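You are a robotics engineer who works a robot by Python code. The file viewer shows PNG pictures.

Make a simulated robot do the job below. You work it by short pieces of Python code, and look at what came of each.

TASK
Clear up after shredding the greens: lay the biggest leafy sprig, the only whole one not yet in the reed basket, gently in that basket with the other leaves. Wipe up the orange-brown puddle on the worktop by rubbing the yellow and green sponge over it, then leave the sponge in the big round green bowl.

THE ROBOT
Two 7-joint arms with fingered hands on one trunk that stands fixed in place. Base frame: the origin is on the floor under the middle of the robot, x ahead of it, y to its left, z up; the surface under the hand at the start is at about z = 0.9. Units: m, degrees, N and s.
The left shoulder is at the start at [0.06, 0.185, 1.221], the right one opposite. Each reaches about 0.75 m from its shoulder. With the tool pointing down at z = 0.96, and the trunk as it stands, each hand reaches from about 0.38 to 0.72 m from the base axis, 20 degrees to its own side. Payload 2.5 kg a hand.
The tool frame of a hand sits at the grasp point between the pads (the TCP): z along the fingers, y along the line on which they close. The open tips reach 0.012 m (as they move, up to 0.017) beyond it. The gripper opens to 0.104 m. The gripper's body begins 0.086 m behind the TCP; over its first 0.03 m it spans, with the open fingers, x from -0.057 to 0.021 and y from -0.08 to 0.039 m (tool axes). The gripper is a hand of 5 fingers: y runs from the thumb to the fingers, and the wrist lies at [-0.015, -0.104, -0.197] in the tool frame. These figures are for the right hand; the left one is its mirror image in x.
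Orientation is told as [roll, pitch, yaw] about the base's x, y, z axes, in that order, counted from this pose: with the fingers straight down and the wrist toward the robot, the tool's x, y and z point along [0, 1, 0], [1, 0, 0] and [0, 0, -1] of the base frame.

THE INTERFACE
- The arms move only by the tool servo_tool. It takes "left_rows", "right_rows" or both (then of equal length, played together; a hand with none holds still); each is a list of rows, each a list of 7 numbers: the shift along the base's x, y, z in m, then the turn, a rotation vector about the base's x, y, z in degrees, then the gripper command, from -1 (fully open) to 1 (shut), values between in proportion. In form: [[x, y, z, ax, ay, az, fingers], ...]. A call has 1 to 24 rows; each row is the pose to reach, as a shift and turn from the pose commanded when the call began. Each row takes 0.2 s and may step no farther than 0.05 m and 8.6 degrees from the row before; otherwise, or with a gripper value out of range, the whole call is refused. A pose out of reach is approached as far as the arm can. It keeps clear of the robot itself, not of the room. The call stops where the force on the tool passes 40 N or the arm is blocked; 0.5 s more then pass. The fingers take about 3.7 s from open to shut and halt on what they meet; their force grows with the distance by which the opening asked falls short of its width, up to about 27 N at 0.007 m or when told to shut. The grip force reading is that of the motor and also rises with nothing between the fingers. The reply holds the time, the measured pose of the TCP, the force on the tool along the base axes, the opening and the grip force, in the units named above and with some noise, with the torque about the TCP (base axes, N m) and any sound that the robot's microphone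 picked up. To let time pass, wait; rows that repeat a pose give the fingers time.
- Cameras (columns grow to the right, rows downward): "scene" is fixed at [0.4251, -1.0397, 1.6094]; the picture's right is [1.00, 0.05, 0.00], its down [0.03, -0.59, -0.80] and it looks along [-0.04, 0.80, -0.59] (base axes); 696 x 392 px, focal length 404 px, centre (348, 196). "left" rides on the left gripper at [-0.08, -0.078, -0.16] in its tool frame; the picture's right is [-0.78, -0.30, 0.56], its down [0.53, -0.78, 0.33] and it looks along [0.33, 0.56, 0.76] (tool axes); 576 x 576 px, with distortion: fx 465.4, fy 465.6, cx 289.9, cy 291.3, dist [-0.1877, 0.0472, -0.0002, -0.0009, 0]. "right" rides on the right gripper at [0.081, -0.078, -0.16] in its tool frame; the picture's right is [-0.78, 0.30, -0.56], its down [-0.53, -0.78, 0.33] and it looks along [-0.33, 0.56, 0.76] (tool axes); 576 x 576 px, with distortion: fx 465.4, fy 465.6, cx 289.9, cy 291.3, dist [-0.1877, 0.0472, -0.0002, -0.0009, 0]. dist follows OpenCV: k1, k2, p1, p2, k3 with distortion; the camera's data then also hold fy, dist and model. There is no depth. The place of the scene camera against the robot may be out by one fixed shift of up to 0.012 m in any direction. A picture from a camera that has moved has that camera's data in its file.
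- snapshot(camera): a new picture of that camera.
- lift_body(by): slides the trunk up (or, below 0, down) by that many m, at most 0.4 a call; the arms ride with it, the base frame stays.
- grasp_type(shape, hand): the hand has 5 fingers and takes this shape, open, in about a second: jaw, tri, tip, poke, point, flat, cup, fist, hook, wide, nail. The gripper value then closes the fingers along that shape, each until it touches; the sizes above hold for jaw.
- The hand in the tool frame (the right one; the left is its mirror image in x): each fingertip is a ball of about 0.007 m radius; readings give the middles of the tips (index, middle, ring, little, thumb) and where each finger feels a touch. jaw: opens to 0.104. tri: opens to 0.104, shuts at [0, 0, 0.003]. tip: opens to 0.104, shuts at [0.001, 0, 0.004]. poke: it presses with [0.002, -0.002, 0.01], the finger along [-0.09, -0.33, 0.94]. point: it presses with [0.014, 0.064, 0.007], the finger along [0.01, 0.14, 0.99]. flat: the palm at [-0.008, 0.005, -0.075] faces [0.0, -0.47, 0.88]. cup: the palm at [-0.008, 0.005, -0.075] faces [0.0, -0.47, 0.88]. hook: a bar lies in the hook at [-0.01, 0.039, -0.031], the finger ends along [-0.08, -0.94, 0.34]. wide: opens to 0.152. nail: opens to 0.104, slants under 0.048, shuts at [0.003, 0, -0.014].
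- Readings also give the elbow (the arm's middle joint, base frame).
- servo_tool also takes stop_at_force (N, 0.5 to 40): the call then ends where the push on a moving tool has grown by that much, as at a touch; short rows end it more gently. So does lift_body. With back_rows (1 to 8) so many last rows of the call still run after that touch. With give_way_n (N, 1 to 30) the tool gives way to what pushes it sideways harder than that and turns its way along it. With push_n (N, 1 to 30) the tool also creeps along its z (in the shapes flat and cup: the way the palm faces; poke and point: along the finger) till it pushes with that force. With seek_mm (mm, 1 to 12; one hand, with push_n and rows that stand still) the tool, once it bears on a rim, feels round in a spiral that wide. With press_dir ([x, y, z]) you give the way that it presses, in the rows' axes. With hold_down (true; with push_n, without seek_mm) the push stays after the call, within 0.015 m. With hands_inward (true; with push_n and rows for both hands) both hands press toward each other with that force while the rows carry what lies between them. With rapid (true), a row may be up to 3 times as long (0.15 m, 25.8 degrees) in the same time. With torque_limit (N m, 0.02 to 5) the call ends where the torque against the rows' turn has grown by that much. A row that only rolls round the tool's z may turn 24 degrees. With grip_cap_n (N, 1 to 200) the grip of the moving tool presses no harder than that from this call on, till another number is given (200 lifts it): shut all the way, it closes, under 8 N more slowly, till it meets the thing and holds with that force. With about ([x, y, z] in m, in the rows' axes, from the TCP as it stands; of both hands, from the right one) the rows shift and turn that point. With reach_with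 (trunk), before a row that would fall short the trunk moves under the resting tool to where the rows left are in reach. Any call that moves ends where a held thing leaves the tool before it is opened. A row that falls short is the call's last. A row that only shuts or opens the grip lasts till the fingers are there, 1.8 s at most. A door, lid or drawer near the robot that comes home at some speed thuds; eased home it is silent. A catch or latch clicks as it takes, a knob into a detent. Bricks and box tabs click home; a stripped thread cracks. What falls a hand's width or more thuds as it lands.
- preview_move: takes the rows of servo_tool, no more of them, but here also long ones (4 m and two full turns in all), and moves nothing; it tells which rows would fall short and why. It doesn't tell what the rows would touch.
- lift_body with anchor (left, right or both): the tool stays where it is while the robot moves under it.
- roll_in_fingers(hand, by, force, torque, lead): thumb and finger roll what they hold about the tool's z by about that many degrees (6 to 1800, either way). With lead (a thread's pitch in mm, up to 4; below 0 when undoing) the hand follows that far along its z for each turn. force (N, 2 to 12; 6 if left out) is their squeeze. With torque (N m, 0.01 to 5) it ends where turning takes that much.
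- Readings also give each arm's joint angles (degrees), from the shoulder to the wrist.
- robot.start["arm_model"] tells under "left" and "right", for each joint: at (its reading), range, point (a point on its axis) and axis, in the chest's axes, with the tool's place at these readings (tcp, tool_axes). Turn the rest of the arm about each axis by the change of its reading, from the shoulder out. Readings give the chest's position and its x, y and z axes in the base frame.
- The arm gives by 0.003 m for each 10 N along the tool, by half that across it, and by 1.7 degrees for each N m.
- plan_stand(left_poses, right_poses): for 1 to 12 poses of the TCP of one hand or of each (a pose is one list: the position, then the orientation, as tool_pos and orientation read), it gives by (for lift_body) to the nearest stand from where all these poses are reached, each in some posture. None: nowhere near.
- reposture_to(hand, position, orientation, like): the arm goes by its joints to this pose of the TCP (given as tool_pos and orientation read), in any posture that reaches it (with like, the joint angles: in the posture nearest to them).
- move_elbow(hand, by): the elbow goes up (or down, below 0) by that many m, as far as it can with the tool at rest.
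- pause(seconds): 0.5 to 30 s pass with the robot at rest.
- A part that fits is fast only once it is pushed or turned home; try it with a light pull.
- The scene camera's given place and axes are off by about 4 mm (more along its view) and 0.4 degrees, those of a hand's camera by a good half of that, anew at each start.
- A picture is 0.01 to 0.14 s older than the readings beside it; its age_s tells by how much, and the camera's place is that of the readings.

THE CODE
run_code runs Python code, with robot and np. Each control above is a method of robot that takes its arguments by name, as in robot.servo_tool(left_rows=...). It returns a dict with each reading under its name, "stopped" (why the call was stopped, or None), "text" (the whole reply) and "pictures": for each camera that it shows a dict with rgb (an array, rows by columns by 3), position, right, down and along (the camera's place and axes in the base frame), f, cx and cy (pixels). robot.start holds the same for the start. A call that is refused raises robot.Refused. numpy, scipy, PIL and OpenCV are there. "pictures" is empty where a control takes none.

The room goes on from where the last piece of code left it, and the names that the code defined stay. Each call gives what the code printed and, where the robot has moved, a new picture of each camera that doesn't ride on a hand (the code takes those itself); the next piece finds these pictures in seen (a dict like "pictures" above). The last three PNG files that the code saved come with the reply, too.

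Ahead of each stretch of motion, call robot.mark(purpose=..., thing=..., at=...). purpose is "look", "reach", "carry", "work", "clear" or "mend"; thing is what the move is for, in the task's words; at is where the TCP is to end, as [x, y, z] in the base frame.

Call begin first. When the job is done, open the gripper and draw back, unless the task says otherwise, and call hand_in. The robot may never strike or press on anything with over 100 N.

Request:
begin()

```text
The code runs in /workdir/runs/start0.
clock: 0.0
left_tool_pos: [0.4225, 0.038, 1.2583]
left_orientation: [0.0, 0.1, 0.1]
left_ft_force: [0.0, -1.0, 0.2]
left_torque: [-0.03, -0.03, -0.03]
left_gripper_width: 0.1037
left_grip_force: 0.1
left_shape: jaw
left_fingertips: [[-0.0058, 0.0583, 0.003], [0.0113, 0.0588, 0.0044], [0.0275, 0.0595, 0.0001], [0.0425, 0.0566, -0.0187], [-0.0014, -0.059, 0.0024]]
left_joint angles: [130.1, 27.3, -86.5, 99.4, -86.6, 94.4, -107.5]
left_elbow: [0.2509, 0.2926, 1.3838]
right_tool_pos: [0.3818, -0.2358, 1.1938]
right_orientation: [0.2, 0.1, -0.1]
right_ft_force: [-0.1, 0.2, 0.2]
right_torque: [0.02, 0.02, 0.0]
right_gripper_width: 0.1036
right_grip_force: 0.0
right_shape: jaw
right_fingertips: [[0.0061, 0.0582, 0.0034], [-0.0109, 0.0585, 0.0039], [-0.0285, 0.0592, 0.0004], [-0.0426, 0.0568, -0.0188], [0.0008, -0.0591, 0.0023]]
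right_joint angles: [2.9, 124.1, 23.6, 124.4, 106.0, -62.5, 47.5]
right_elbow: [0.0699, -0.4036, 1.3792]
trunk travel left (down, up): [-0.776, 0.074]
chest position: [0.0046, -0.0018, 1.2213]
chest axes: [[1.0, 0.0, -0.0029], [0.0, 1.0, 0.001], [0.0029, -0.001, 1.0]]
at 0 s; pictures: scene
```

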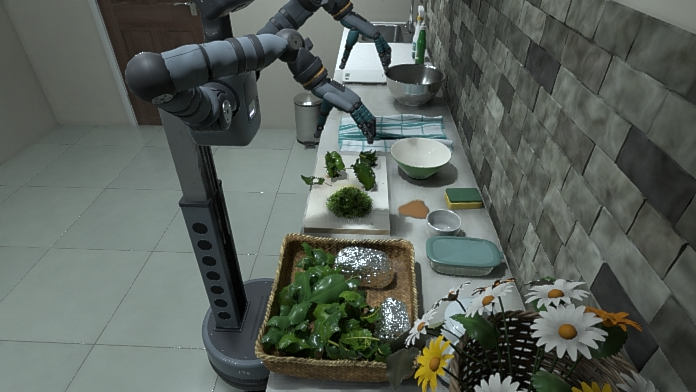

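```python
from PIL import Image
import cv2
print(robot.start.keys())
print(robot.start['arm_model'])
P={}
for c in ['scene','left','right']:
    r=robot.snapshot(camera=c)
    P[c]=r['pictures'][c]
    print({k:v for k,v in P[c].items() if k!='rgb'})
Image.fromarray(P['scene']['rgb']).crop((240,90,540,392)).resize((1200,1208),Image.LANCZOS).save('s.png')
Image.fromarray(P['left']['rgb']).resize((1152,1152),Image.LANCZOS).save('l.png')
Image.fromarray(P['right']['rgb']).resize((1152,1152),Image.LANCZOS).save('r.png')
```

```text
dict_keys(['stopped', 'text', 'clock', 'left_tool_pos', 'left_orientation', 'left_ft_force', 'left_torque', 'left_gripper_width', 'left_grip_force', 'left_shape', 'left_fingertips', 'left_joint angles', 'left_elbow', 'right_tool_pos', 'right_orientation', 'right_ft_force', 'right_torque', 'right_gripper_width', 'right_grip_force', 'right_shape', 'right_fingertips', 'right_joint angles', 'right_elbow', 'trunk travel left (down, up)', 'chest position', 'chest axes', 'pictures', 'arm_model'])
{'left': {'at': [130.1, 27.3, -86.46, 99.41, -86.56, 94.4, -107.55], 'range': [[-66.0, 170.0], [-23.0, 147.0], [-147.0, 147.0], [2.0, 144.0], [-164.0, 164.0], [-115.0, 115.0], [-172.0, 172.0]], 'point': [[0.0565, 0.126, 0.0], [0.0565, 0.1862, -0.0001], [0.1114, 0.2234, 0.0464], [0.2457, 0.2925, 0.1618], [0.276, 0.2211, 0.1943], [0.3097, 0.0565, 0.2368], [0.343, 0.0564, 0.193]], 'axis': [[0.0, -1.0, 0.001], [-0.6464, 0.0008, 0.763], [-0.678, -0.4593, -0.5739], [0.6668, -0.0556, -0.7432], [-0.1943, 0.9497, -0.2454], [0.7582, 0.3042, 0.5768], [-0.6057, 0.0009, 0.7957]], 'slides': [False, False, False, False, False, False, False], 'tcp': [0.4151, 0.0412, 0.0401], 'tool_axes': [[-0.0017, 1.0, -0.0024], [1.0, 0.0017, 0.0049], [0.0049, -0.0024, -1.0]]}, 'right': {'at':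 [2.86, 124.1, 23.62, 124.38, 106.01, -62.53, 47.51], 'range': [[-66.0, 170.0], [-23.0, 147.0], [-147.0, 147.0], [2.0, 144.0], [-164.0, 164.0], [-115.0, 115.0], [-172.0, 172.0]], 'point': [[0.0565, -0.1236, 0.0002], [0.0565, -0.1838, 0.0003], [0.0541, -0.2508, 0.0457], [0.0664, -0.4027, 0.1593], [0.1379, -0.3606, 0.1725], [0.2692, -0.2473, 0.1719], [0.3026, -0.2474, 0.1282]], 'axis': [[0.0, -1.0, 0.001], [-0.9986, 0.0, -0.0528], [-0.0296, -0.8275, 0.5607], [-0.4401, 0.5144, 0.736], [0.7574, 0.653, -0.0035], [0.5851, -0.6762, 0.4477], [0.6067, -0.0014, -0.795]], 'slides': [False, False, False, False, False, False, False], 'tcp': [0.3749, -0.2326, -0.0247], 'tool_axes': [[0.0017, 1.0, -0.0005], [1.0, -0.0016, 0.0061], [0.0061, -0.0005, -1.0]]}}
{'position': array([ 0.4251, -1.0397,  1.6094]), 'right': array([0.9989, 0.0463, 0.    ]), 'down': array([ 0.0275, -0.5933, -0.8045]), 'along': array([-0.0373,  0.8037, -0.5939]), 'f': 404.4, 'cx': 348.0, 'cy': 196.0, 'age_s': 0.096}
{'position': array([ 0.3446, -0.0429,  1.419 ]), 'right': array([-0.2956, -0.7776, -0.555 ]), 'down': array([-0.7771,  0.5336, -0.3337]), 'along': array([ 0.5556,  0.3327, -0.762 ]), 'f': 465.4, 'cx': 289.9, 'cy': 291.3, 'fy': 465.6, 'dist': array([-0.1877,  0.0472, -0.0002, -0.0009,  0.    ]), 'model': 'radial', 'age_s': 0.086}
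{'position': array([ 0.3039, -0.1546,  1.3533]), 'right': array([ 0.2954, -0.777 ,  0.5559]), 'down': array([-0.7768, -0.5341, -0.3336]), 'along': array([ 0.5561, -0.3333, -0.7614]), 'f': 465.4, 'cx': 289.9, 'cy': 291.3, 'fy': 465.6, 'dist': array([-0.1877,  0.0472, -0.0002, -0.0009,  0.    ]), 'model': 'radial', 'age_s': 0.096}
at 0 s; pictures: s.png, l.png, r.png
```

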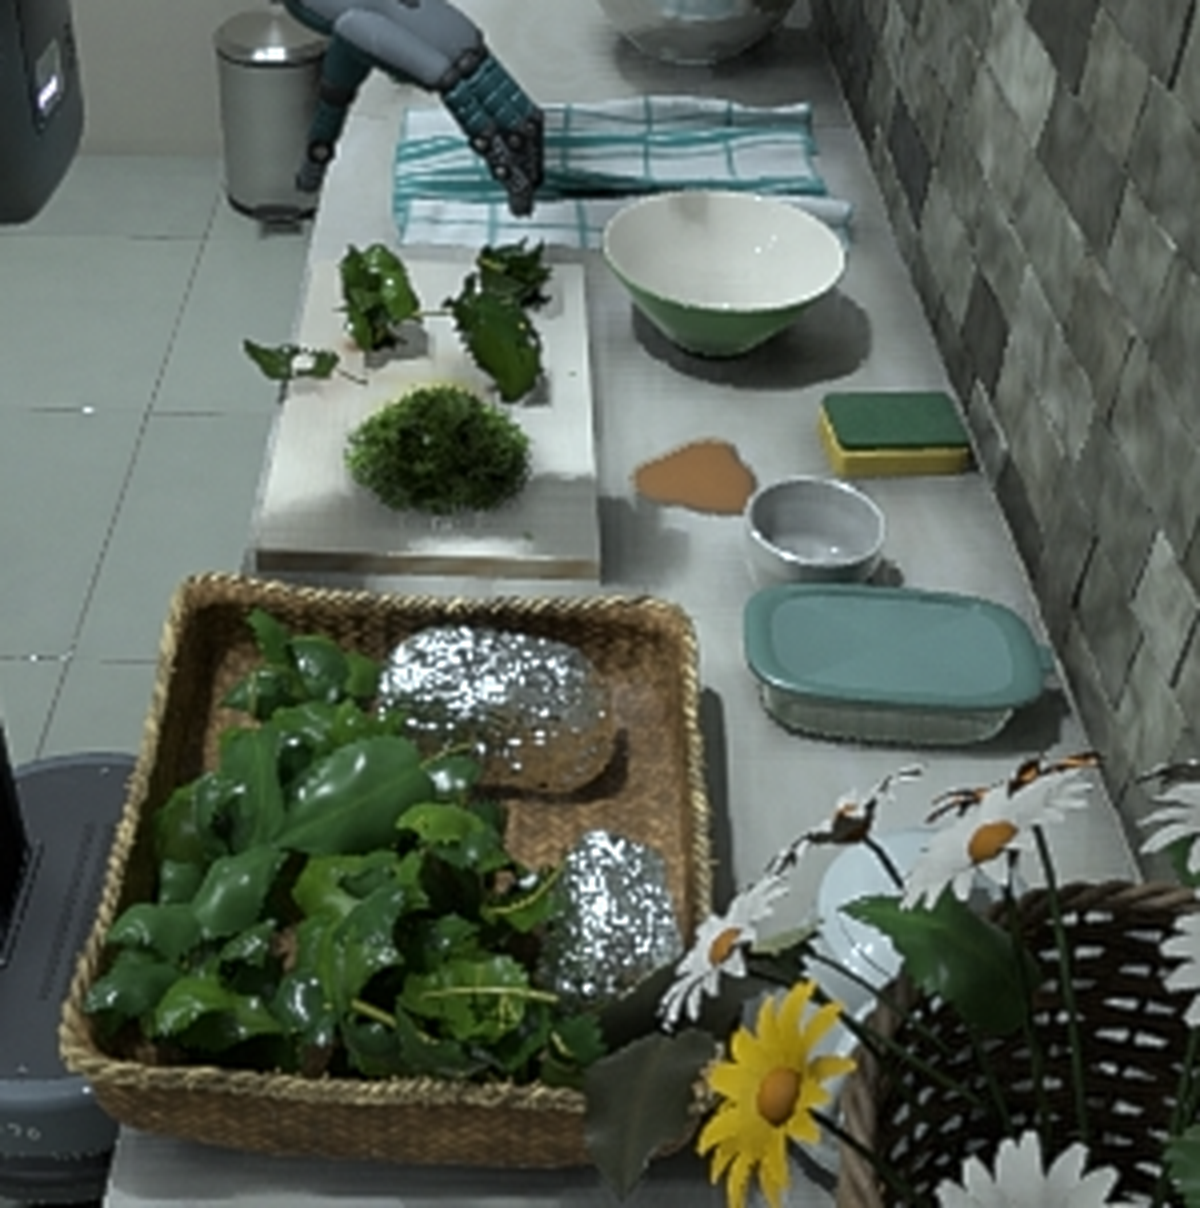

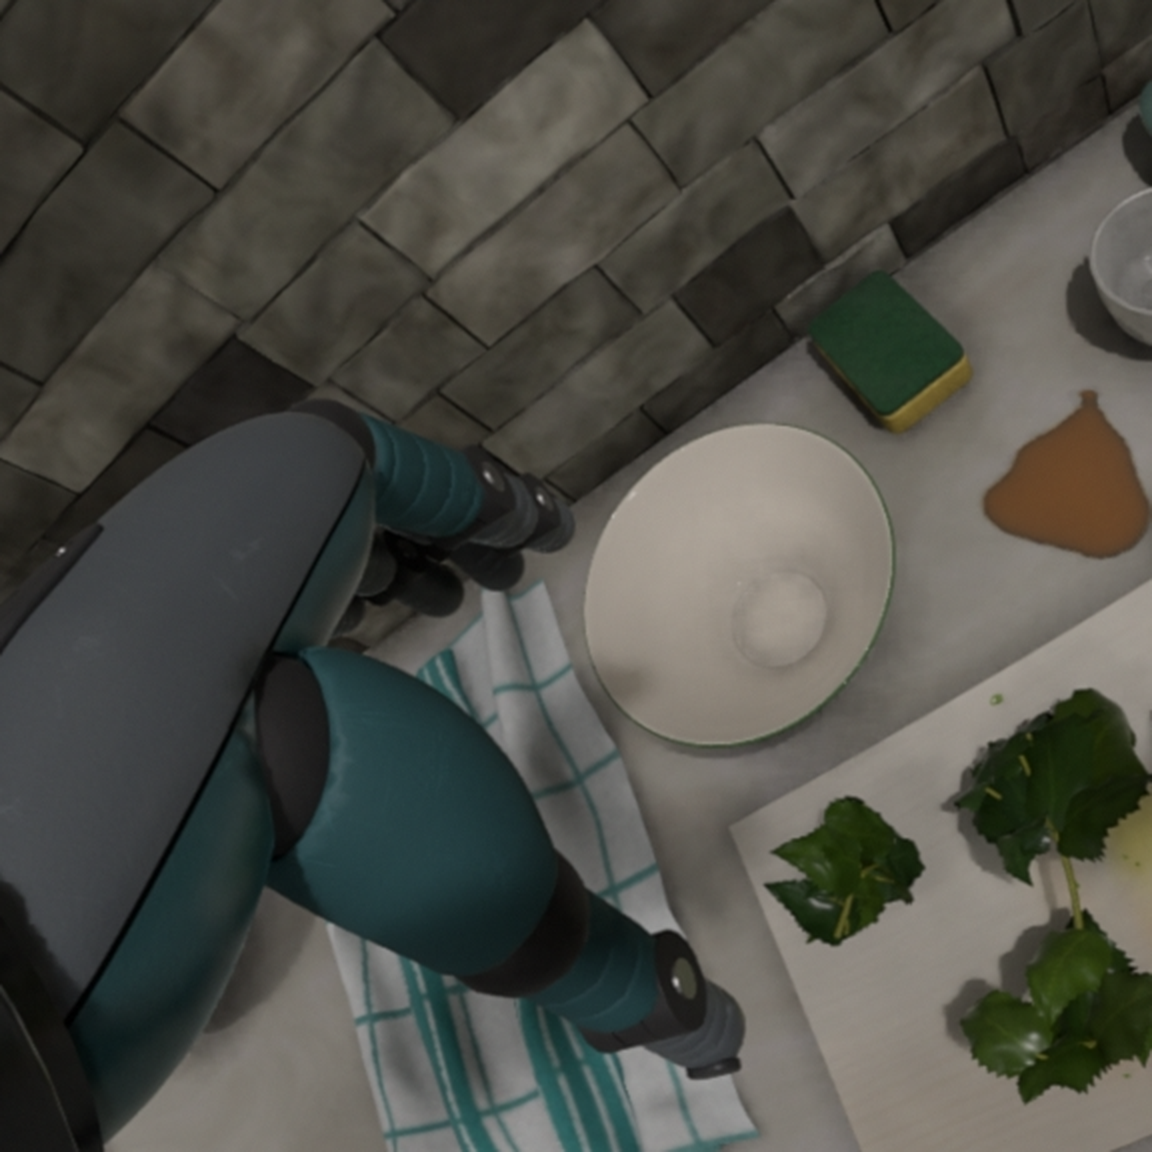

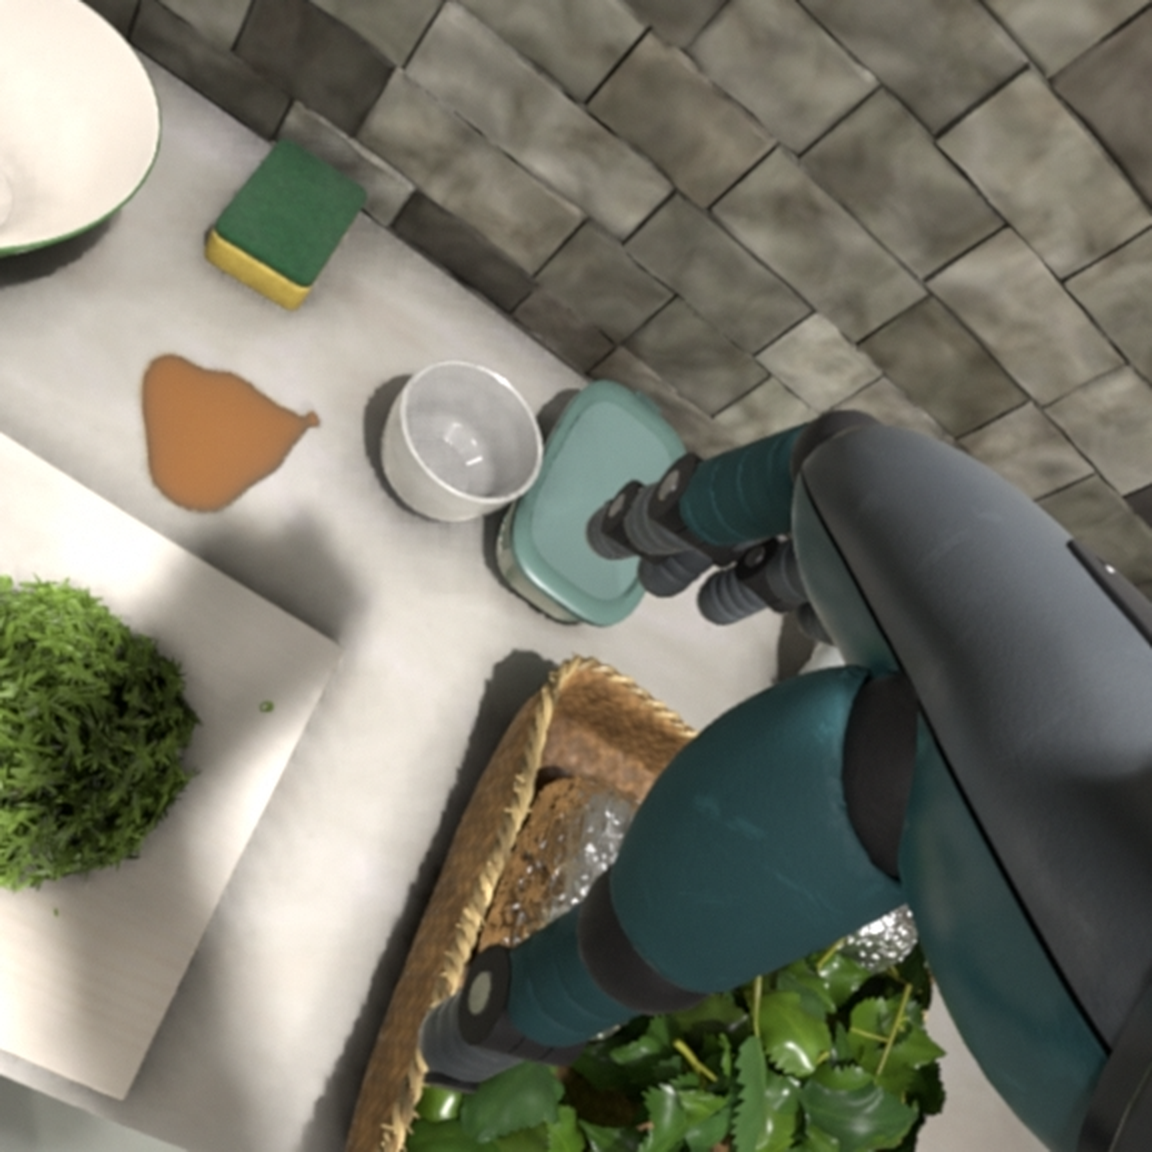

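```python
np.set_printoptions(precision=4,suppress=True)
def K(p): return np.array([[p['f'],0,p['cx']],[0,p.get('fy',p['f']),p['cy']],[0,0,1.]])
def D(p): return np.array(p.get('dist',np.zeros(5)),float)
def RR(p): return np.array([p['right'],p['down'],p['along']],float)
def ray(p,u,v):
    x=cv2.undistortPoints(np.array([[[u,v]]],float),K(p),D(p))[0,0]
    d=RR(p).T@np.array([x[0],x[1],1]); return np.array(p['position'],float),d/np.linalg.norm(d)
def onz(p,u,v,z):
    o,d=ray(p,u,v); return o+d*(z-o[2])/d[2]
def proj(p,X):
    X=np.atleast_2d(np.array(X,float))
    c=(X-p['position'])@RR(p).T
    x=c[:,0]/c[:,2]; y=c[:,1]/c[:,2]; k1,k2,p1,p2,k3=D(p)
    r2=x*x+y*y; f=1+k1*r2+k2*r2**2
    xd=x*f+2*p1*x*y+p2*(r2+2*x*x); yd=y*f+p1*(r2+2*y*y)+2*p2*x*y
    k=K(p); uv=np.stack([xd*k[0,0]+k[0,2],yd*k[1,1]+k[1,2]],1); uv[c[:,2]<=0.01]=-1e4
    return uv
def tri(*obs):
    A=np.zeros((3,3));b=np.zeros(3);rs=[]
    for p,u,v in obs:
        o,d=ray(p,u,v);M=np.eye(3)-np.outer(d,d);A+=M;b+=M@o;rs.append((o,M))
    X=np.linalg.solve(A,b)
    return X,np.array([np.linalg.norm(M@(X-o)) for o,M in rs])
def ortho(p,z,x0,x1,y0,y1,s=2000,grid=0.05):
    # up = +x, left=+y
    xs=np.arange(x1,x0,-1/s); ys=np.arange(y1,y0,-1/s)
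    Y,X=np.meshgrid(ys,xs)
    uv=proj(p,np.stack([X.ravel(),Y.ravel(),np.full(X.size,z)],1)).astype(np.float32)
    im=cv2.remap(np.ascontiguousarray(p['rgb']),uv[:,0].reshape(X.shape),uv[:,1].reshape(X.shape),cv2.INTER_CUBIC)
    if grid:
        ov=im.copy()
        for x in np.arange(np.ceil(x0/grid)*grid,x1,grid):
            r=int(round((x1-x)*s));cv2.line(ov,(0,r),(im.shape[1],r),(255,0,0),1)
        for y in np.arange(np.ceil(y0/grid)*grid,y1,grid):
            c=int(round((y1-y)*s));cv2.line(ov,(c,0),(c,im.shape[0]),(255,0,0),1)
        im=cv2.addWeighted(im,.6,ov,.4,0)
        for x in np.arange(np.ceil(x0/grid)*grid,x1,grid):
            r=int(round((x1-x)*s));cv2.putText(im,'%.2f'%x,(2,r-2),0,0.45,(255,255,0),1)
        for y in np.arange(np.ceil(y0/grid)*grid,y1,grid):
            c=int(round((y1-y)*s));cv2.putText(im,'%.2f'%y,(c+2,12),0,0.45,(255,255,0),1)
    return im
def save(im,n): Image.fromarray(im).save(n)
def crop(p,box,s,n,gain=1):
    a=p['rgb']
    if gain!=1: a=(255*(a/255.)**(1/gain)).astype(np.uint8)
    Image.fromarray(a).crop(box).resize((int((box[2]-box[0])*s),int((box[3]-box[1])*s)),Image.BICUBIC).save(n)
S,L,R=P['scene'],P['left'],P['right']
def s4(u,v): return (S,240+u/4-.5,90+v/4-.5)
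def h2(p,u,v): return (p,u/2-.5,v/2-.5)
print('puddle tip',tri(h2(L,1089,397),h2(R,313,419)))
print('sponge top near right',tri(h2(L,966,352),h2(R,304,287),s4(838,448)))
print('sponge top near left',tri(h2(L,886,418),h2(R,212,229),s4(820,394)))
print('sponge top far left',tri(h2(L,808,328),h2(R,284,139),s4(945,391)))
print('sponge top far right',tri(h2(L,881,268),h2(R,369,193),s4(975,445)))
print('board corner far left',tri(h2(L,730,826),s4(583,264)))
print('board corner far right',tri(h2(R,340,645),s4(600,562)))
print('board corner near right',tri(h2(R,124,1100),s4(257,550)))
print('crumb',tri(h2(L,996,699),s4(572,374)))
print('crumb',tri(h2(R,266,707),s4(527,536)))
crop(S,(295,140,395,230),12,'s.png',1.3)
crop(L,(370,330,576,576),5,'l.png',1.6)
save(np.hstack([ortho(S,.93,.25,.8,-.3,.2,1400),ortho(L,.93,.25,.8,-.3,.2,1400)]),'o.png')
```

```text
puddle tip (array([ 0.6169, -0.16  ,  0.9123]), array([0.0019, 0.0019]))
sponge top near right (array([ 0.6747, -0.1171,  0.9265]), array([0.0074, 0.0058, 0.0101]))
sponge top near left (array([ 0.6689, -0.056 ,  0.9282]), array([0.0054, 0.0049, 0.008 ]))
sponge top far left (array([ 0.761 , -0.0492,  0.9304]), array([0.0059, 0.0048, 0.009 ]))
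sponge top far right (array([ 0.7699, -0.1106,  0.9275]), array([0.0056, 0.0055, 0.009 ]))
board corner far left (array([0.501 , 0.1424, 0.9123]), array([0.0056, 0.0056]))
board corner far right (array([ 0.5015, -0.2344,  0.9103]), array([0.0054, 0.0054]))
board corner near right (array([ 0.2724, -0.2376,  0.9113]), array([0.0011, 0.0011]))
crumb (array([ 0.4886, -0.0252,  0.9147]), array([0.0062, 0.0062]))
crumb (array([ 0.4527, -0.2155,  0.9136]), array([0.0043, 0.0043]))
at 0 s; pictures: s.png, l.png, o.png
```

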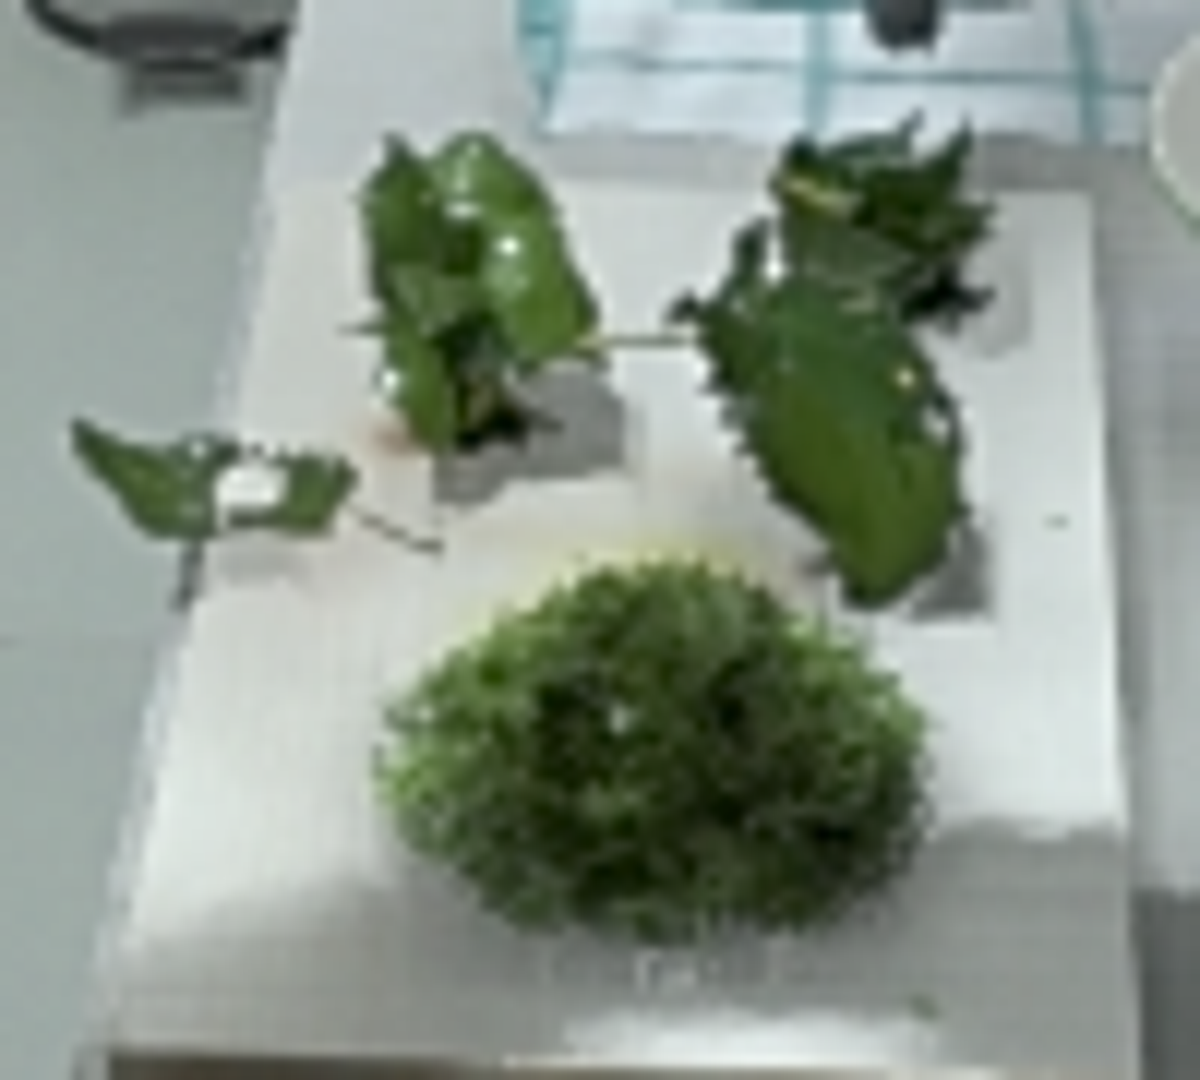

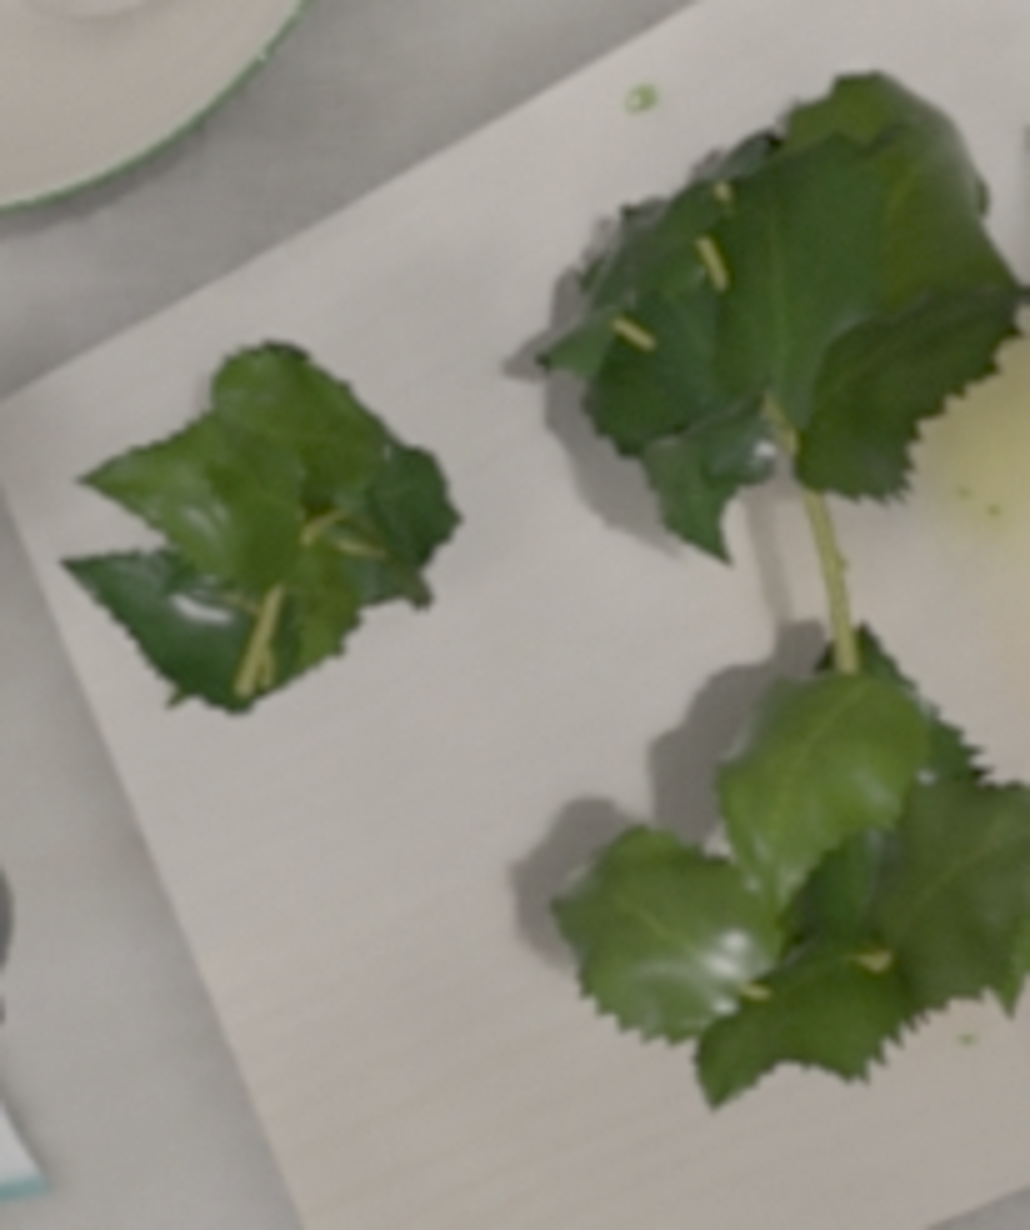

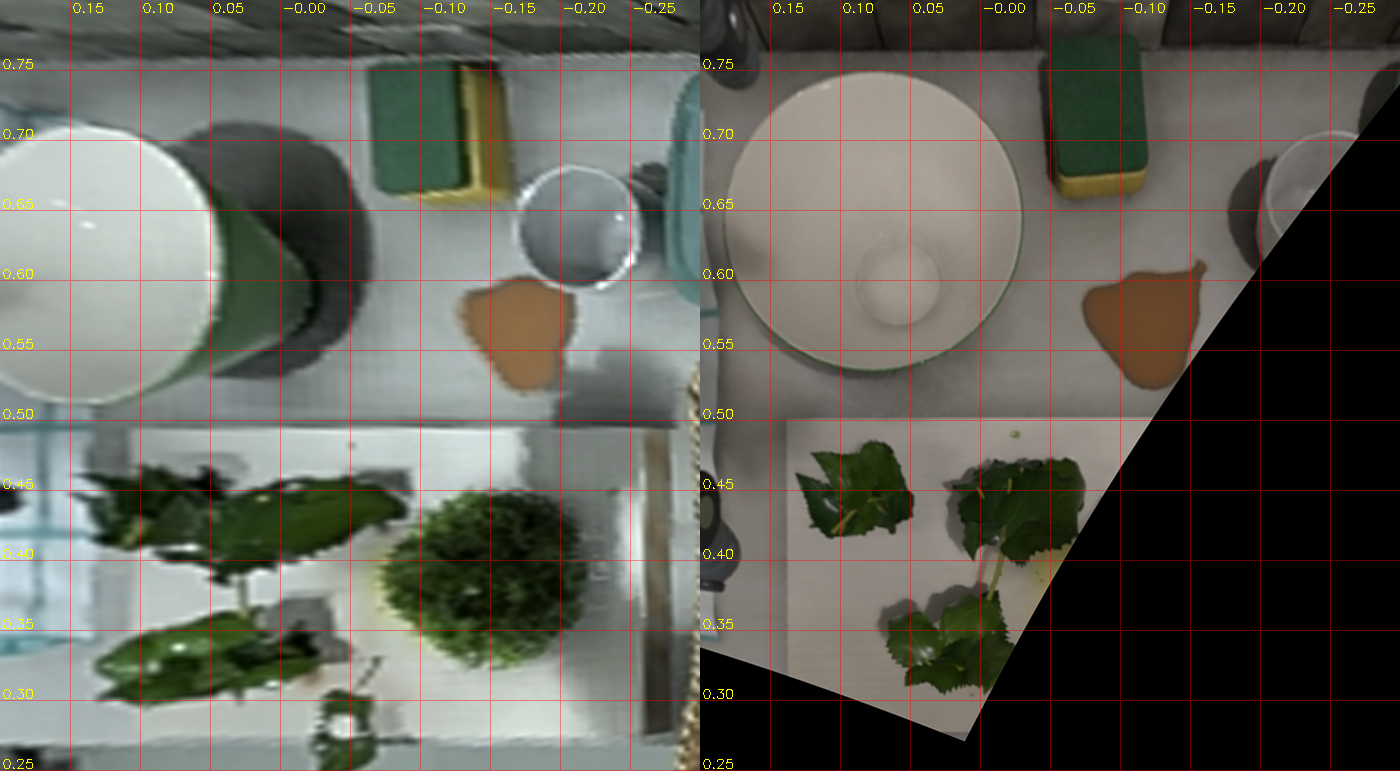

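```python
def snap(c,n=4):
    ps=[robot.snapshot(camera=c)['pictures'][c] for i in range(n)]
    p=dict(ps[-1]); p['rgb']=np.mean([q['rgb'].astype(float) for q in ps],0).round().astype(np.uint8)
    for k in ['position','right','down','along']: p[k]=np.mean([q[k] for q in ps],0)
    return p
S0=snap('scene',8);L0=snap('left',6);R0=snap('right',6)
for p in (L0,R0): print(p['position'],p['right'],p['along'])
crop(S0,(380,130,510,260),9,'s.png',1.1)
crop(L0,(380,80,576,300),5,'l.png',1.6)
crop(R0,(50,30,290,270),5,'r.png',1.0)
```

```text
[ 0.3446 -0.0429  1.419 ] [-0.2956 -0.7776 -0.555 ] [ 0.5556  0.3327 -0.762 ]
[ 0.3039 -0.1546  1.3533] [ 0.2954 -0.777   0.5559] [ 0.5561 -0.3333 -0.7614]
at 0 s; pictures: s.png, l.png, r.png
```

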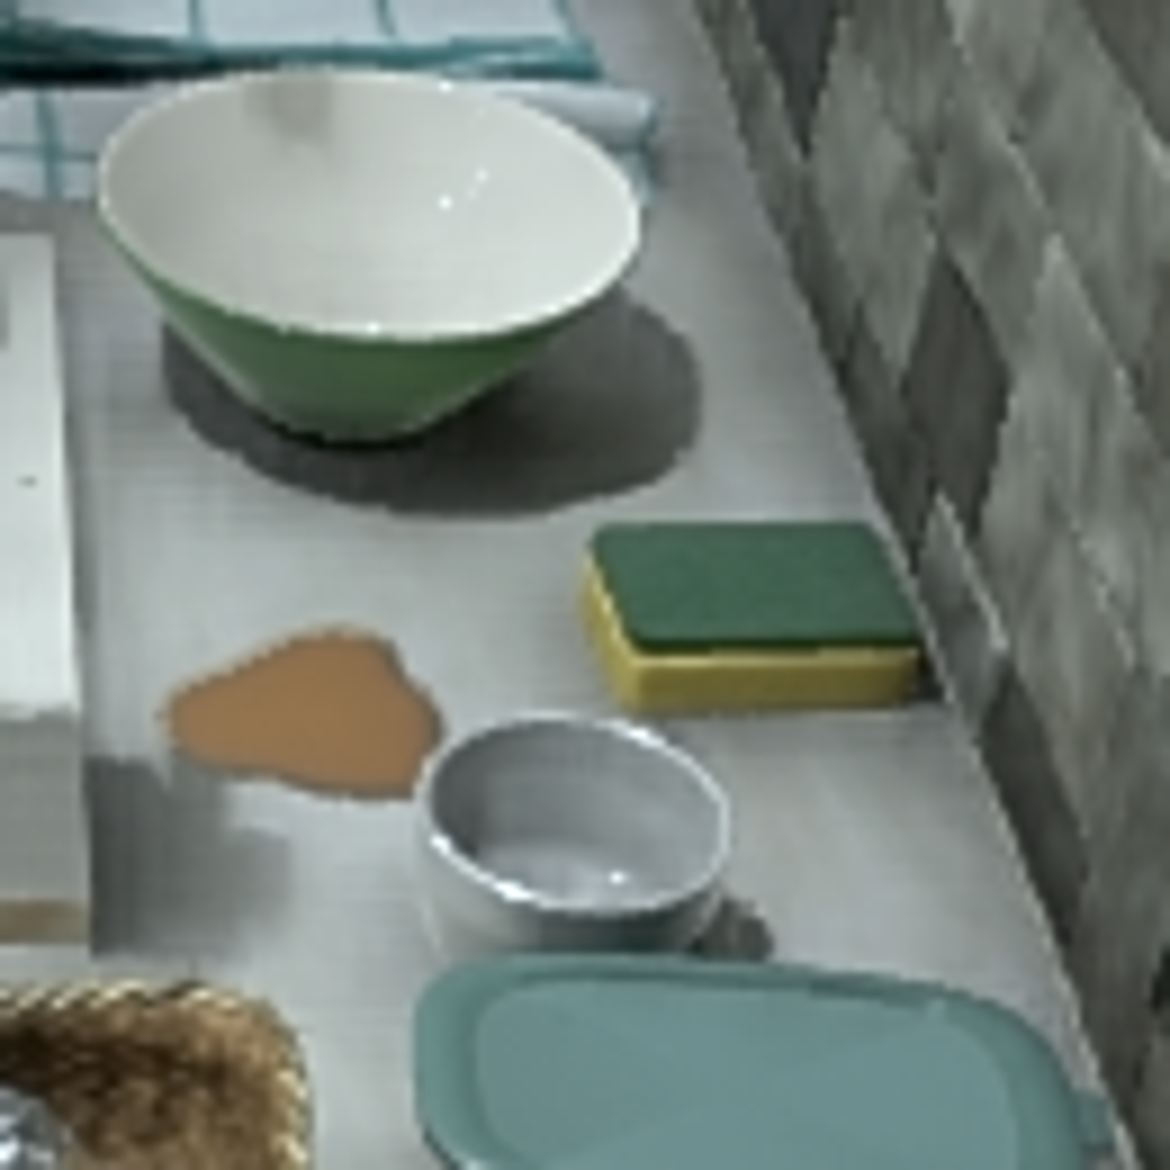

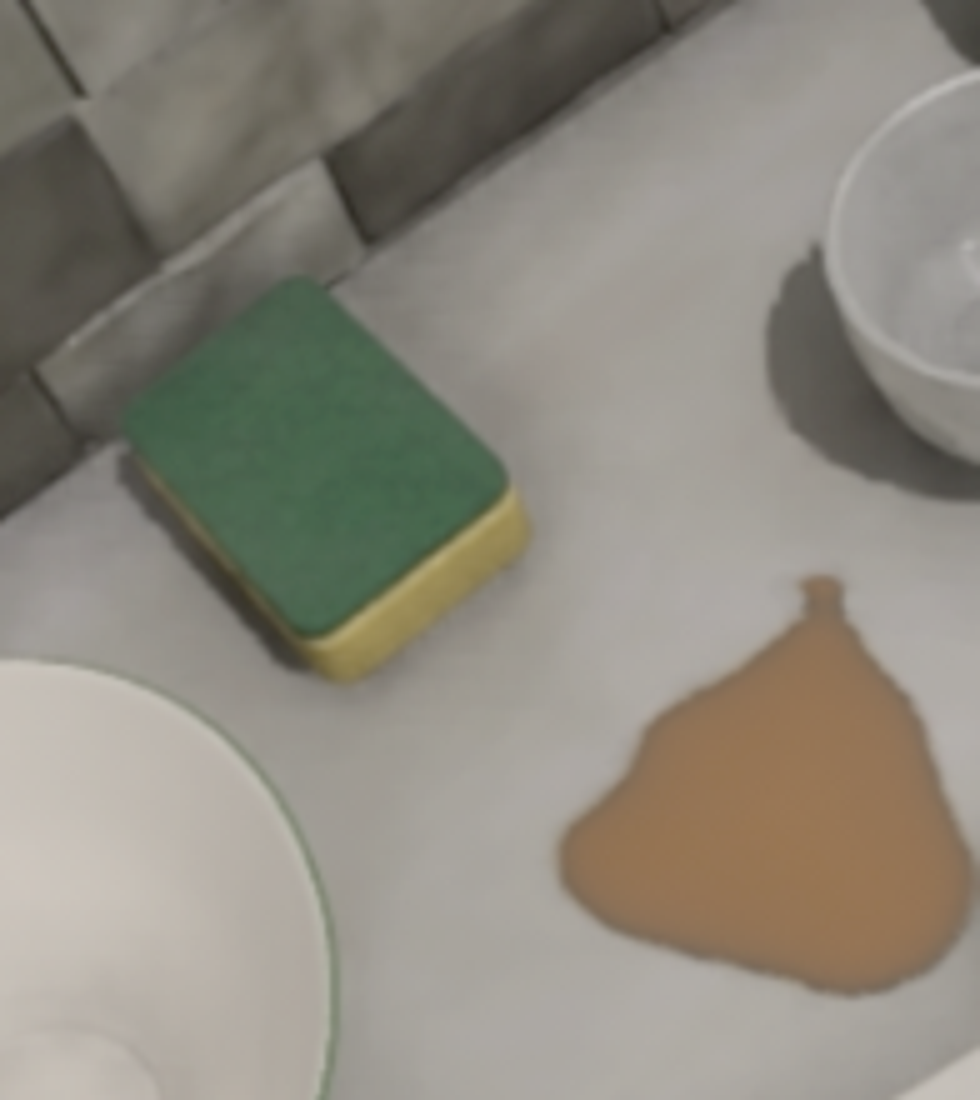

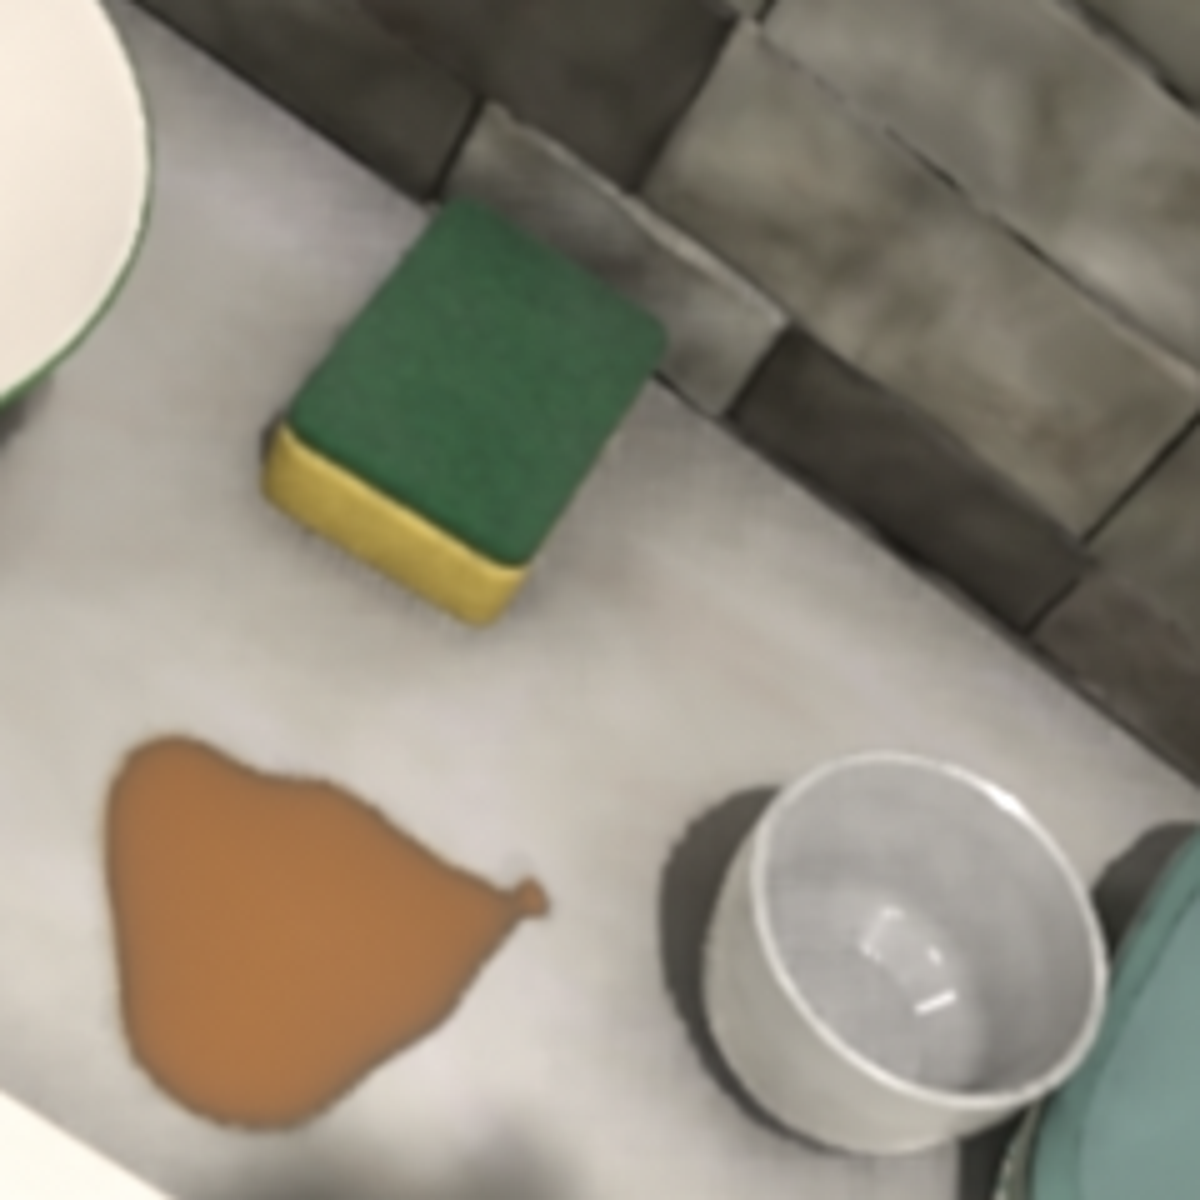

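```python
from scipy.optimize import least_squares
from scipy.spatial.transform import Rotation as Rot
S0['name']='S';L0['name']='L';R0['name']='R'
def cs(p,box,s): return lambda u,v:(p,box[0]+u/s-.5,box[1]+v/s-.5)
s9=cs(S0,(380,130),9);l5=cs(L0,(380,80),5);r5=cs(R0,(50,30),5);s4=cs(S0,(240,90),4);l2=cs(L0,(0,0),2);r2=cs(R0,(0,0),2);s12=cs(S0,(295,140),12);l5b=cs(L0,(370,330),5)
PTS={
'W1':([l5(33,372),r5(484,98),s9(940,490)],['wall']),
'W2':([l5(322,157),r5(793,322),s9(1008,648)],['wall']),
'W3':([l5(370,243),r5(724,416),s9(982,733)],['wall','top']),
'W4':([l5(670,35),r5(1028,632)],['wall','top']),
'W6':([l2(590,20),r2(449,1)],[]),
'snr':([l5(515,472),r5(520,565),s9(632,643)],['sp']),
'snl':([l5(308,640),r5(282,408),s9(585,524)],['sp']),
'sfl':([l5(115,412),r5(462,190),s9(868,521)],['sp']),
'sfr':([l5(305,266),r5(678,328),s9(932,641)],['sp']),
'bfl':([l2(730,826),s12(1090,194)],['board']),
'bfr':([r2(340,645),s9(88,903)],['board']),
'bnr':([r2(124,1100),s12(105,1046)],['board']),
'c1':([l5b(641,98),s12(1057,520)],['board']),
'c2':([r2(266,707),s12(921,1007)],['board']),
'pt':([l5(821,592),r5(531,897)],['top']),
}
del PTS['W6']
CAL={'S':np.zeros(6),'L':np.zeros(6),'R':np.zeros(6)}
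def cal(p,c=None):
    c=CAL[p['name']] if c is None else c
    q=dict(p);M=RR(p);U,_,Vt=np.linalg.svd(M);M=U@Vt
    q['position']=np.array(p['position'])+M.T@c[:3]
    M2=Rot.from_rotvec(c[3:]).as_matrix()@M
    q['right'],q['down'],q['along']=M2; return q
def bundle(PTS,known={}):
    names=list(PTS);X0=[tri(*PTS[n][0])[0] for n in names]
    pl=['top','board','sp','wall']
    def f(x):
        c={'S':x[0:6],'L':x[6:12],'R':x[12:18]};pv=dict(zip(pl,x[18:22]));r=[]
        r+=list(c['S'][:3]/.007)+list(c['S'][3:]/np.radians(.3))
        for k in 'LR': r+=list(c[k][:3]/.002)+list(c[k][3:]/np.radians(.2))
        r.append(x[22]/0.03)
        for k,v in known.items(): r.append((pv[k]-v)/.001)
        for i,n in enumerate(names):
            X=x[23+3*i:26+3*i]
            for p,u,v in PTS[n][0]: r+=list((proj(cal(p,c[p['name']]),X)[0]-[u,v])/.6)
            for k in PTS[n][1]: r.append(((X[0]+x[22]*X[1] if k=='wall' else X[2])-pv[k])/.001)
        return np.array(r)
    s=least_squares(f,np.r_[np.zeros(18),.9,.92,.93,.79,0,np.ravel(X0)],loss='soft_l1',x_scale=.01)
    x=s.x;CAL.update({'S':x[0:6],'L':x[6:12],'R':x[12:18]})
    sd=np.sqrt(np.diag(np.linalg.inv(s.jac.T@s.jac)))
    print('cost',s.cost,'planes',dict(zip(pl,x[18:22].round(4))),x[22],sd[18:23])
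    for k in CAL: print(k,CAL[k][:3],np.degrees(CAL[k][3:]))
    out={}
    for i,n in enumerate(names):
        X=x[23+3*i:26+3*i];out[n]=X;print(n,X,[round(float(np.linalg.norm(proj(cal(p),X)[0]-[u,v])),1) for p,u,v in PTS[n][0]])
    return out
XS=bundle(PTS)
def T(*obs): return tri(*[(cal(p),u,v) for p,u,v in obs])
def Z(o,z): return onz(cal(o[0]),o[1],o[2],z)
def circ(obs,z0):
    def f(x): return [np.linalg.norm(Z(o,x[2])[:2]-x[:2])-x[3] for o in obs]
    c=np.mean([Z(o,z0) for o in obs],0);s=least_squares(f,[c[0],c[1],z0,.05]);return s.x,np.abs(s.fun).max()
print('bowl',circ([s9(98,195),s9(641,225),s9(350,68),s9(390,337),s9(200,298),s9(560,125),l2(585,610),l2(895,555),l2(770,423),l2(715,747),l2(850,680),l2(640,480),r2(160,125),r2(20,252),r2(110,25)],.98))
print('cup',circ([s9(417,800),s9(733,825),s9(565,712),s9(590,915),r5(748,875),r5(885,750),r5(1107,980),r5(965,1108),r5(820,1040),l5(826,250),l5(950,382),l5(950,75)],.95))
print('stem end',T(l5b(847,672),s12(572,347)))
print('stem A',T(l5b(815,495),s12(690,340)))
print('A yellow',T(l5b(722,192),s12(905,377)))
print('C stem',T(l5b(245,692),s12(785,183)))
print('B left leaf tip',T(l5b(553,905),s12(470,135)))
print('B tip2',T(l5b(714,1107),s12(392,135)))
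print('A tip',T(l5b(728,562),s12(672,310)))
```

```text
cost 15.453987367159824 planes {'top': np.float64(0.9104), 'board': np.float64(0.9271), 'sp': np.float64(0.9384), 'wall': np.float64(0.7836)} -0.005910864833238525 [0.0052 0.0053 0.0048 0.0049 0.015 ]
S [ 0.0035 -0.009  -0.0011] [-0.2058 -0.0864  0.104 ]
L [-0.0002  0.0019 -0.0005] [ 0.1162 -0.0137  0.0016]
R [ 0.0009 -0.0001  0.0016] [ 0.0624 -0.0953 -0.0779]
W1 [ 0.7837 -0.0376  0.9459] [0.2, 0.2, 0.5]
W2 [ 0.7828 -0.1313  0.9488] [0.5, 0.6, 0.3]
W3 [ 0.7823 -0.1315  0.9104] [0.5, 1.0, 1.9]
W4 [ 0.7824 -0.2298  0.9107] [0.5, 0.8]
snr [ 0.6727 -0.1171  0.9381] [1.2, 0.9, 0.3]
snl [ 0.6677 -0.0549  0.9387] [0.4, 0.5, 0.2]
sfl [ 0.7605 -0.0485  0.9386] [0.7, 0.3, 0.4]
sfr [ 0.7659 -0.1105  0.9381] [0.5, 0.6, 0.5]
bfl [0.4994 0.1399 0.927 ] [0.1, 0.4]
bfr [ 0.5008 -0.2325  0.9266] [0.1, 1.0]
bnr [ 0.2759 -0.2358  0.9272] [0.0, 0.1]
c1 [ 0.4883 -0.0234  0.9273] [0.1, 0.3]
c2 [ 0.4535 -0.2145  0.9272] [0.0, 0.2]
pt [ 0.6174 -0.1604  0.9102] [0.5, 0.5]
bowl (array([0.6011, 0.0614, 0.9924, 0.0927]), np.float64(0.002017865515891795))
cup (array([ 0.6337, -0.2348,  0.9653,  0.0443]), np.float64(0.0012258958397911926))
stem end (array([ 0.3661, -0.0069,  0.9655]), array([0.0013, 0.0013]))
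stem A (array([ 0.3954, -0.0171,  0.9749]), array([0.0006, 0.0006]))
A yellow (array([ 0.4497, -0.0294,  0.9741]), array([0.0017, 0.0017]))
C stem (array([0.415 , 0.1003, 0.9512]), array([0.0012, 0.0012]))
B left leaf tip (array([0.3439, 0.0514, 0.9929]), array([0.0085, 0.0085]))
B tip2 (array([0.3146, 0.0413, 0.9972]), array([0.0017, 0.0017]))
A tip (array([0.3913, 0.0019, 0.9719]), array([0.0017, 0.0017]))
at 0 s; pictures: none, as the robot has not moved
```

```python
R0m=np.array([[0,1,0],[1,0,0],[0,0,-1.]]).T
def ori2R(o): return Rot.from_euler('xyz',o,degrees=True).as_matrix()@R0m
def R2ori(M): return Rot.from_matrix(M@R0m.T).as_euler('xyz',degrees=True)
def mk(psi,th=0,ph=0):
    # yaw psi, tilt th about closing axis (wrist toward tool +x), ph: fingers' side raised
    return Rot.from_euler('z',psi,degrees=True).as_matrix()@Rot.from_euler('y',-ph,degrees=True).as_matrix()@Rot.from_euler('x',-th,degrees=True).as_matrix()@R0m
ST=robot.start
def pose(h,r=None):
    r=r or ST; return np.array(r[h+'_tool_pos'],float),ori2R(r[h+'_orientation'])
def rel(h,p,M,g=-1):
    p0,M0=pose(h); return [float(v) for v in list(np.array(p)-p0)+list(Rot.from_matrix(M@M0.T).as_rotvec(degrees=True))+[g]]
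for p,a in [([.715,-.083,.926],(94,50)),([.715,-.083,.926],(94,45)),([.71,-.083,.926],(86,42)),([.695,-.084,.926],(80,35)),([.695,-.084,.926],(80,30)),([.716,-.083,.926],(4,0,8)),([.716,-.083,.926],(4,0,4)),([.716,-.083,.926],(4,-20,6)),([.58,-.12,.926],(70,10)),([.435,-.025,.945],(0,0)),([.435,-.025,.945],(90,0)),([.40,-.45,1.0],(0,0)),([.40,-.45,1.0],(60,0))]:
    M=mk(*a);w=np.array(p)+M@[-.015,-.104,-.197]
    r=robot.plan_stand(right_poses=[list(p)+[float(v) for v in R2ori(M)]])
    print(p,a,'wrist',w,'cam',p+M@[.081,-.078,-.16],r['text'] if isinstance(r,dict) else r)
print(proj(cal(S0),[L0['position'],R0['position']]))
crop(S0,(240,0,420,160),6,'s.png',1.5)
crop(S0,(245,225,430,392),6,'b.png',1.2)
```

```text
[0.715, -0.083, 0.926] (94, 50) wrist [ 0.5813 -0.1966  1.0641] cam [ 0.5462 -0.173   0.9668] by: None
[0.715, -0.083, 0.926] (94, 45) wrist [ 0.5939 -0.1957  1.0759] cam [ 0.5504 -0.1727  0.9819] by: None
[0.71, -0.083, 0.926] (86, 42) wrist [ 0.5824 -0.1783  1.0824] cam [ 0.5377 -0.1491  0.9907] by: None
[0.695, -0.084, 0.926] (80, 35) wrist [ 0.5778 -0.1689  1.096 ] cam [ 0.5257 -0.1334  1.0106] by: None
[0.695, -0.084, 0.926] (80, 30) wrist [ 0.5927 -0.1716  1.1041] cam [ 0.5336 -0.1347  1.0241] by: None
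[0.716, -0.083, 0.926] (4, 0, 8) wrist [ 0.587  -0.1071  1.1066] cam [ 0.6111 -0.0091  1.0736] by: None
[0.716, -0.083, 0.926] (4, 0, 4) wrist [ 0.5998 -0.1062  1.1153] cam [ 0.6216 -0.0084  1.0802] by: None
[0.716, -0.083, 0.926] (4, -20, 6) wrist [ 0.5997 -0.1728  1.0941] cam [ 0.6186 -0.0684  1.0949] by: None
[0.58, -0.12, 0.926] (70, 10) wrist [ 0.5262 -0.2111  1.1226] cam [ 0.4523 -0.1565  1.0695] by: -0.1
[0.435, -0.025, 0.945] (0, 0) wrist [ 0.331 -0.04   1.142] cam [0.357 0.056 1.105] by: 0.0
[0.435, -0.025, 0.945] (90, 0) wrist [ 0.45  -0.129  1.142] cam [ 0.354 -0.103  1.105] by: 0.0
[0.4, -0.45, 1.0] (0, 0) wrist [ 0.296 -0.465  1.197] cam [ 0.322 -0.369  1.16 ] by: 0.0
[0.4, -0.45, 1.0] (60, 0) wrist [ 0.361  -0.5476  1.197 ] cam [ 0.2909 -0.477   1.16  ] by: 0.0
[[331.1212   7.7184]
 [308.7886  51.6895]]
at 0 s; pictures: scene, s.png, b.png
```

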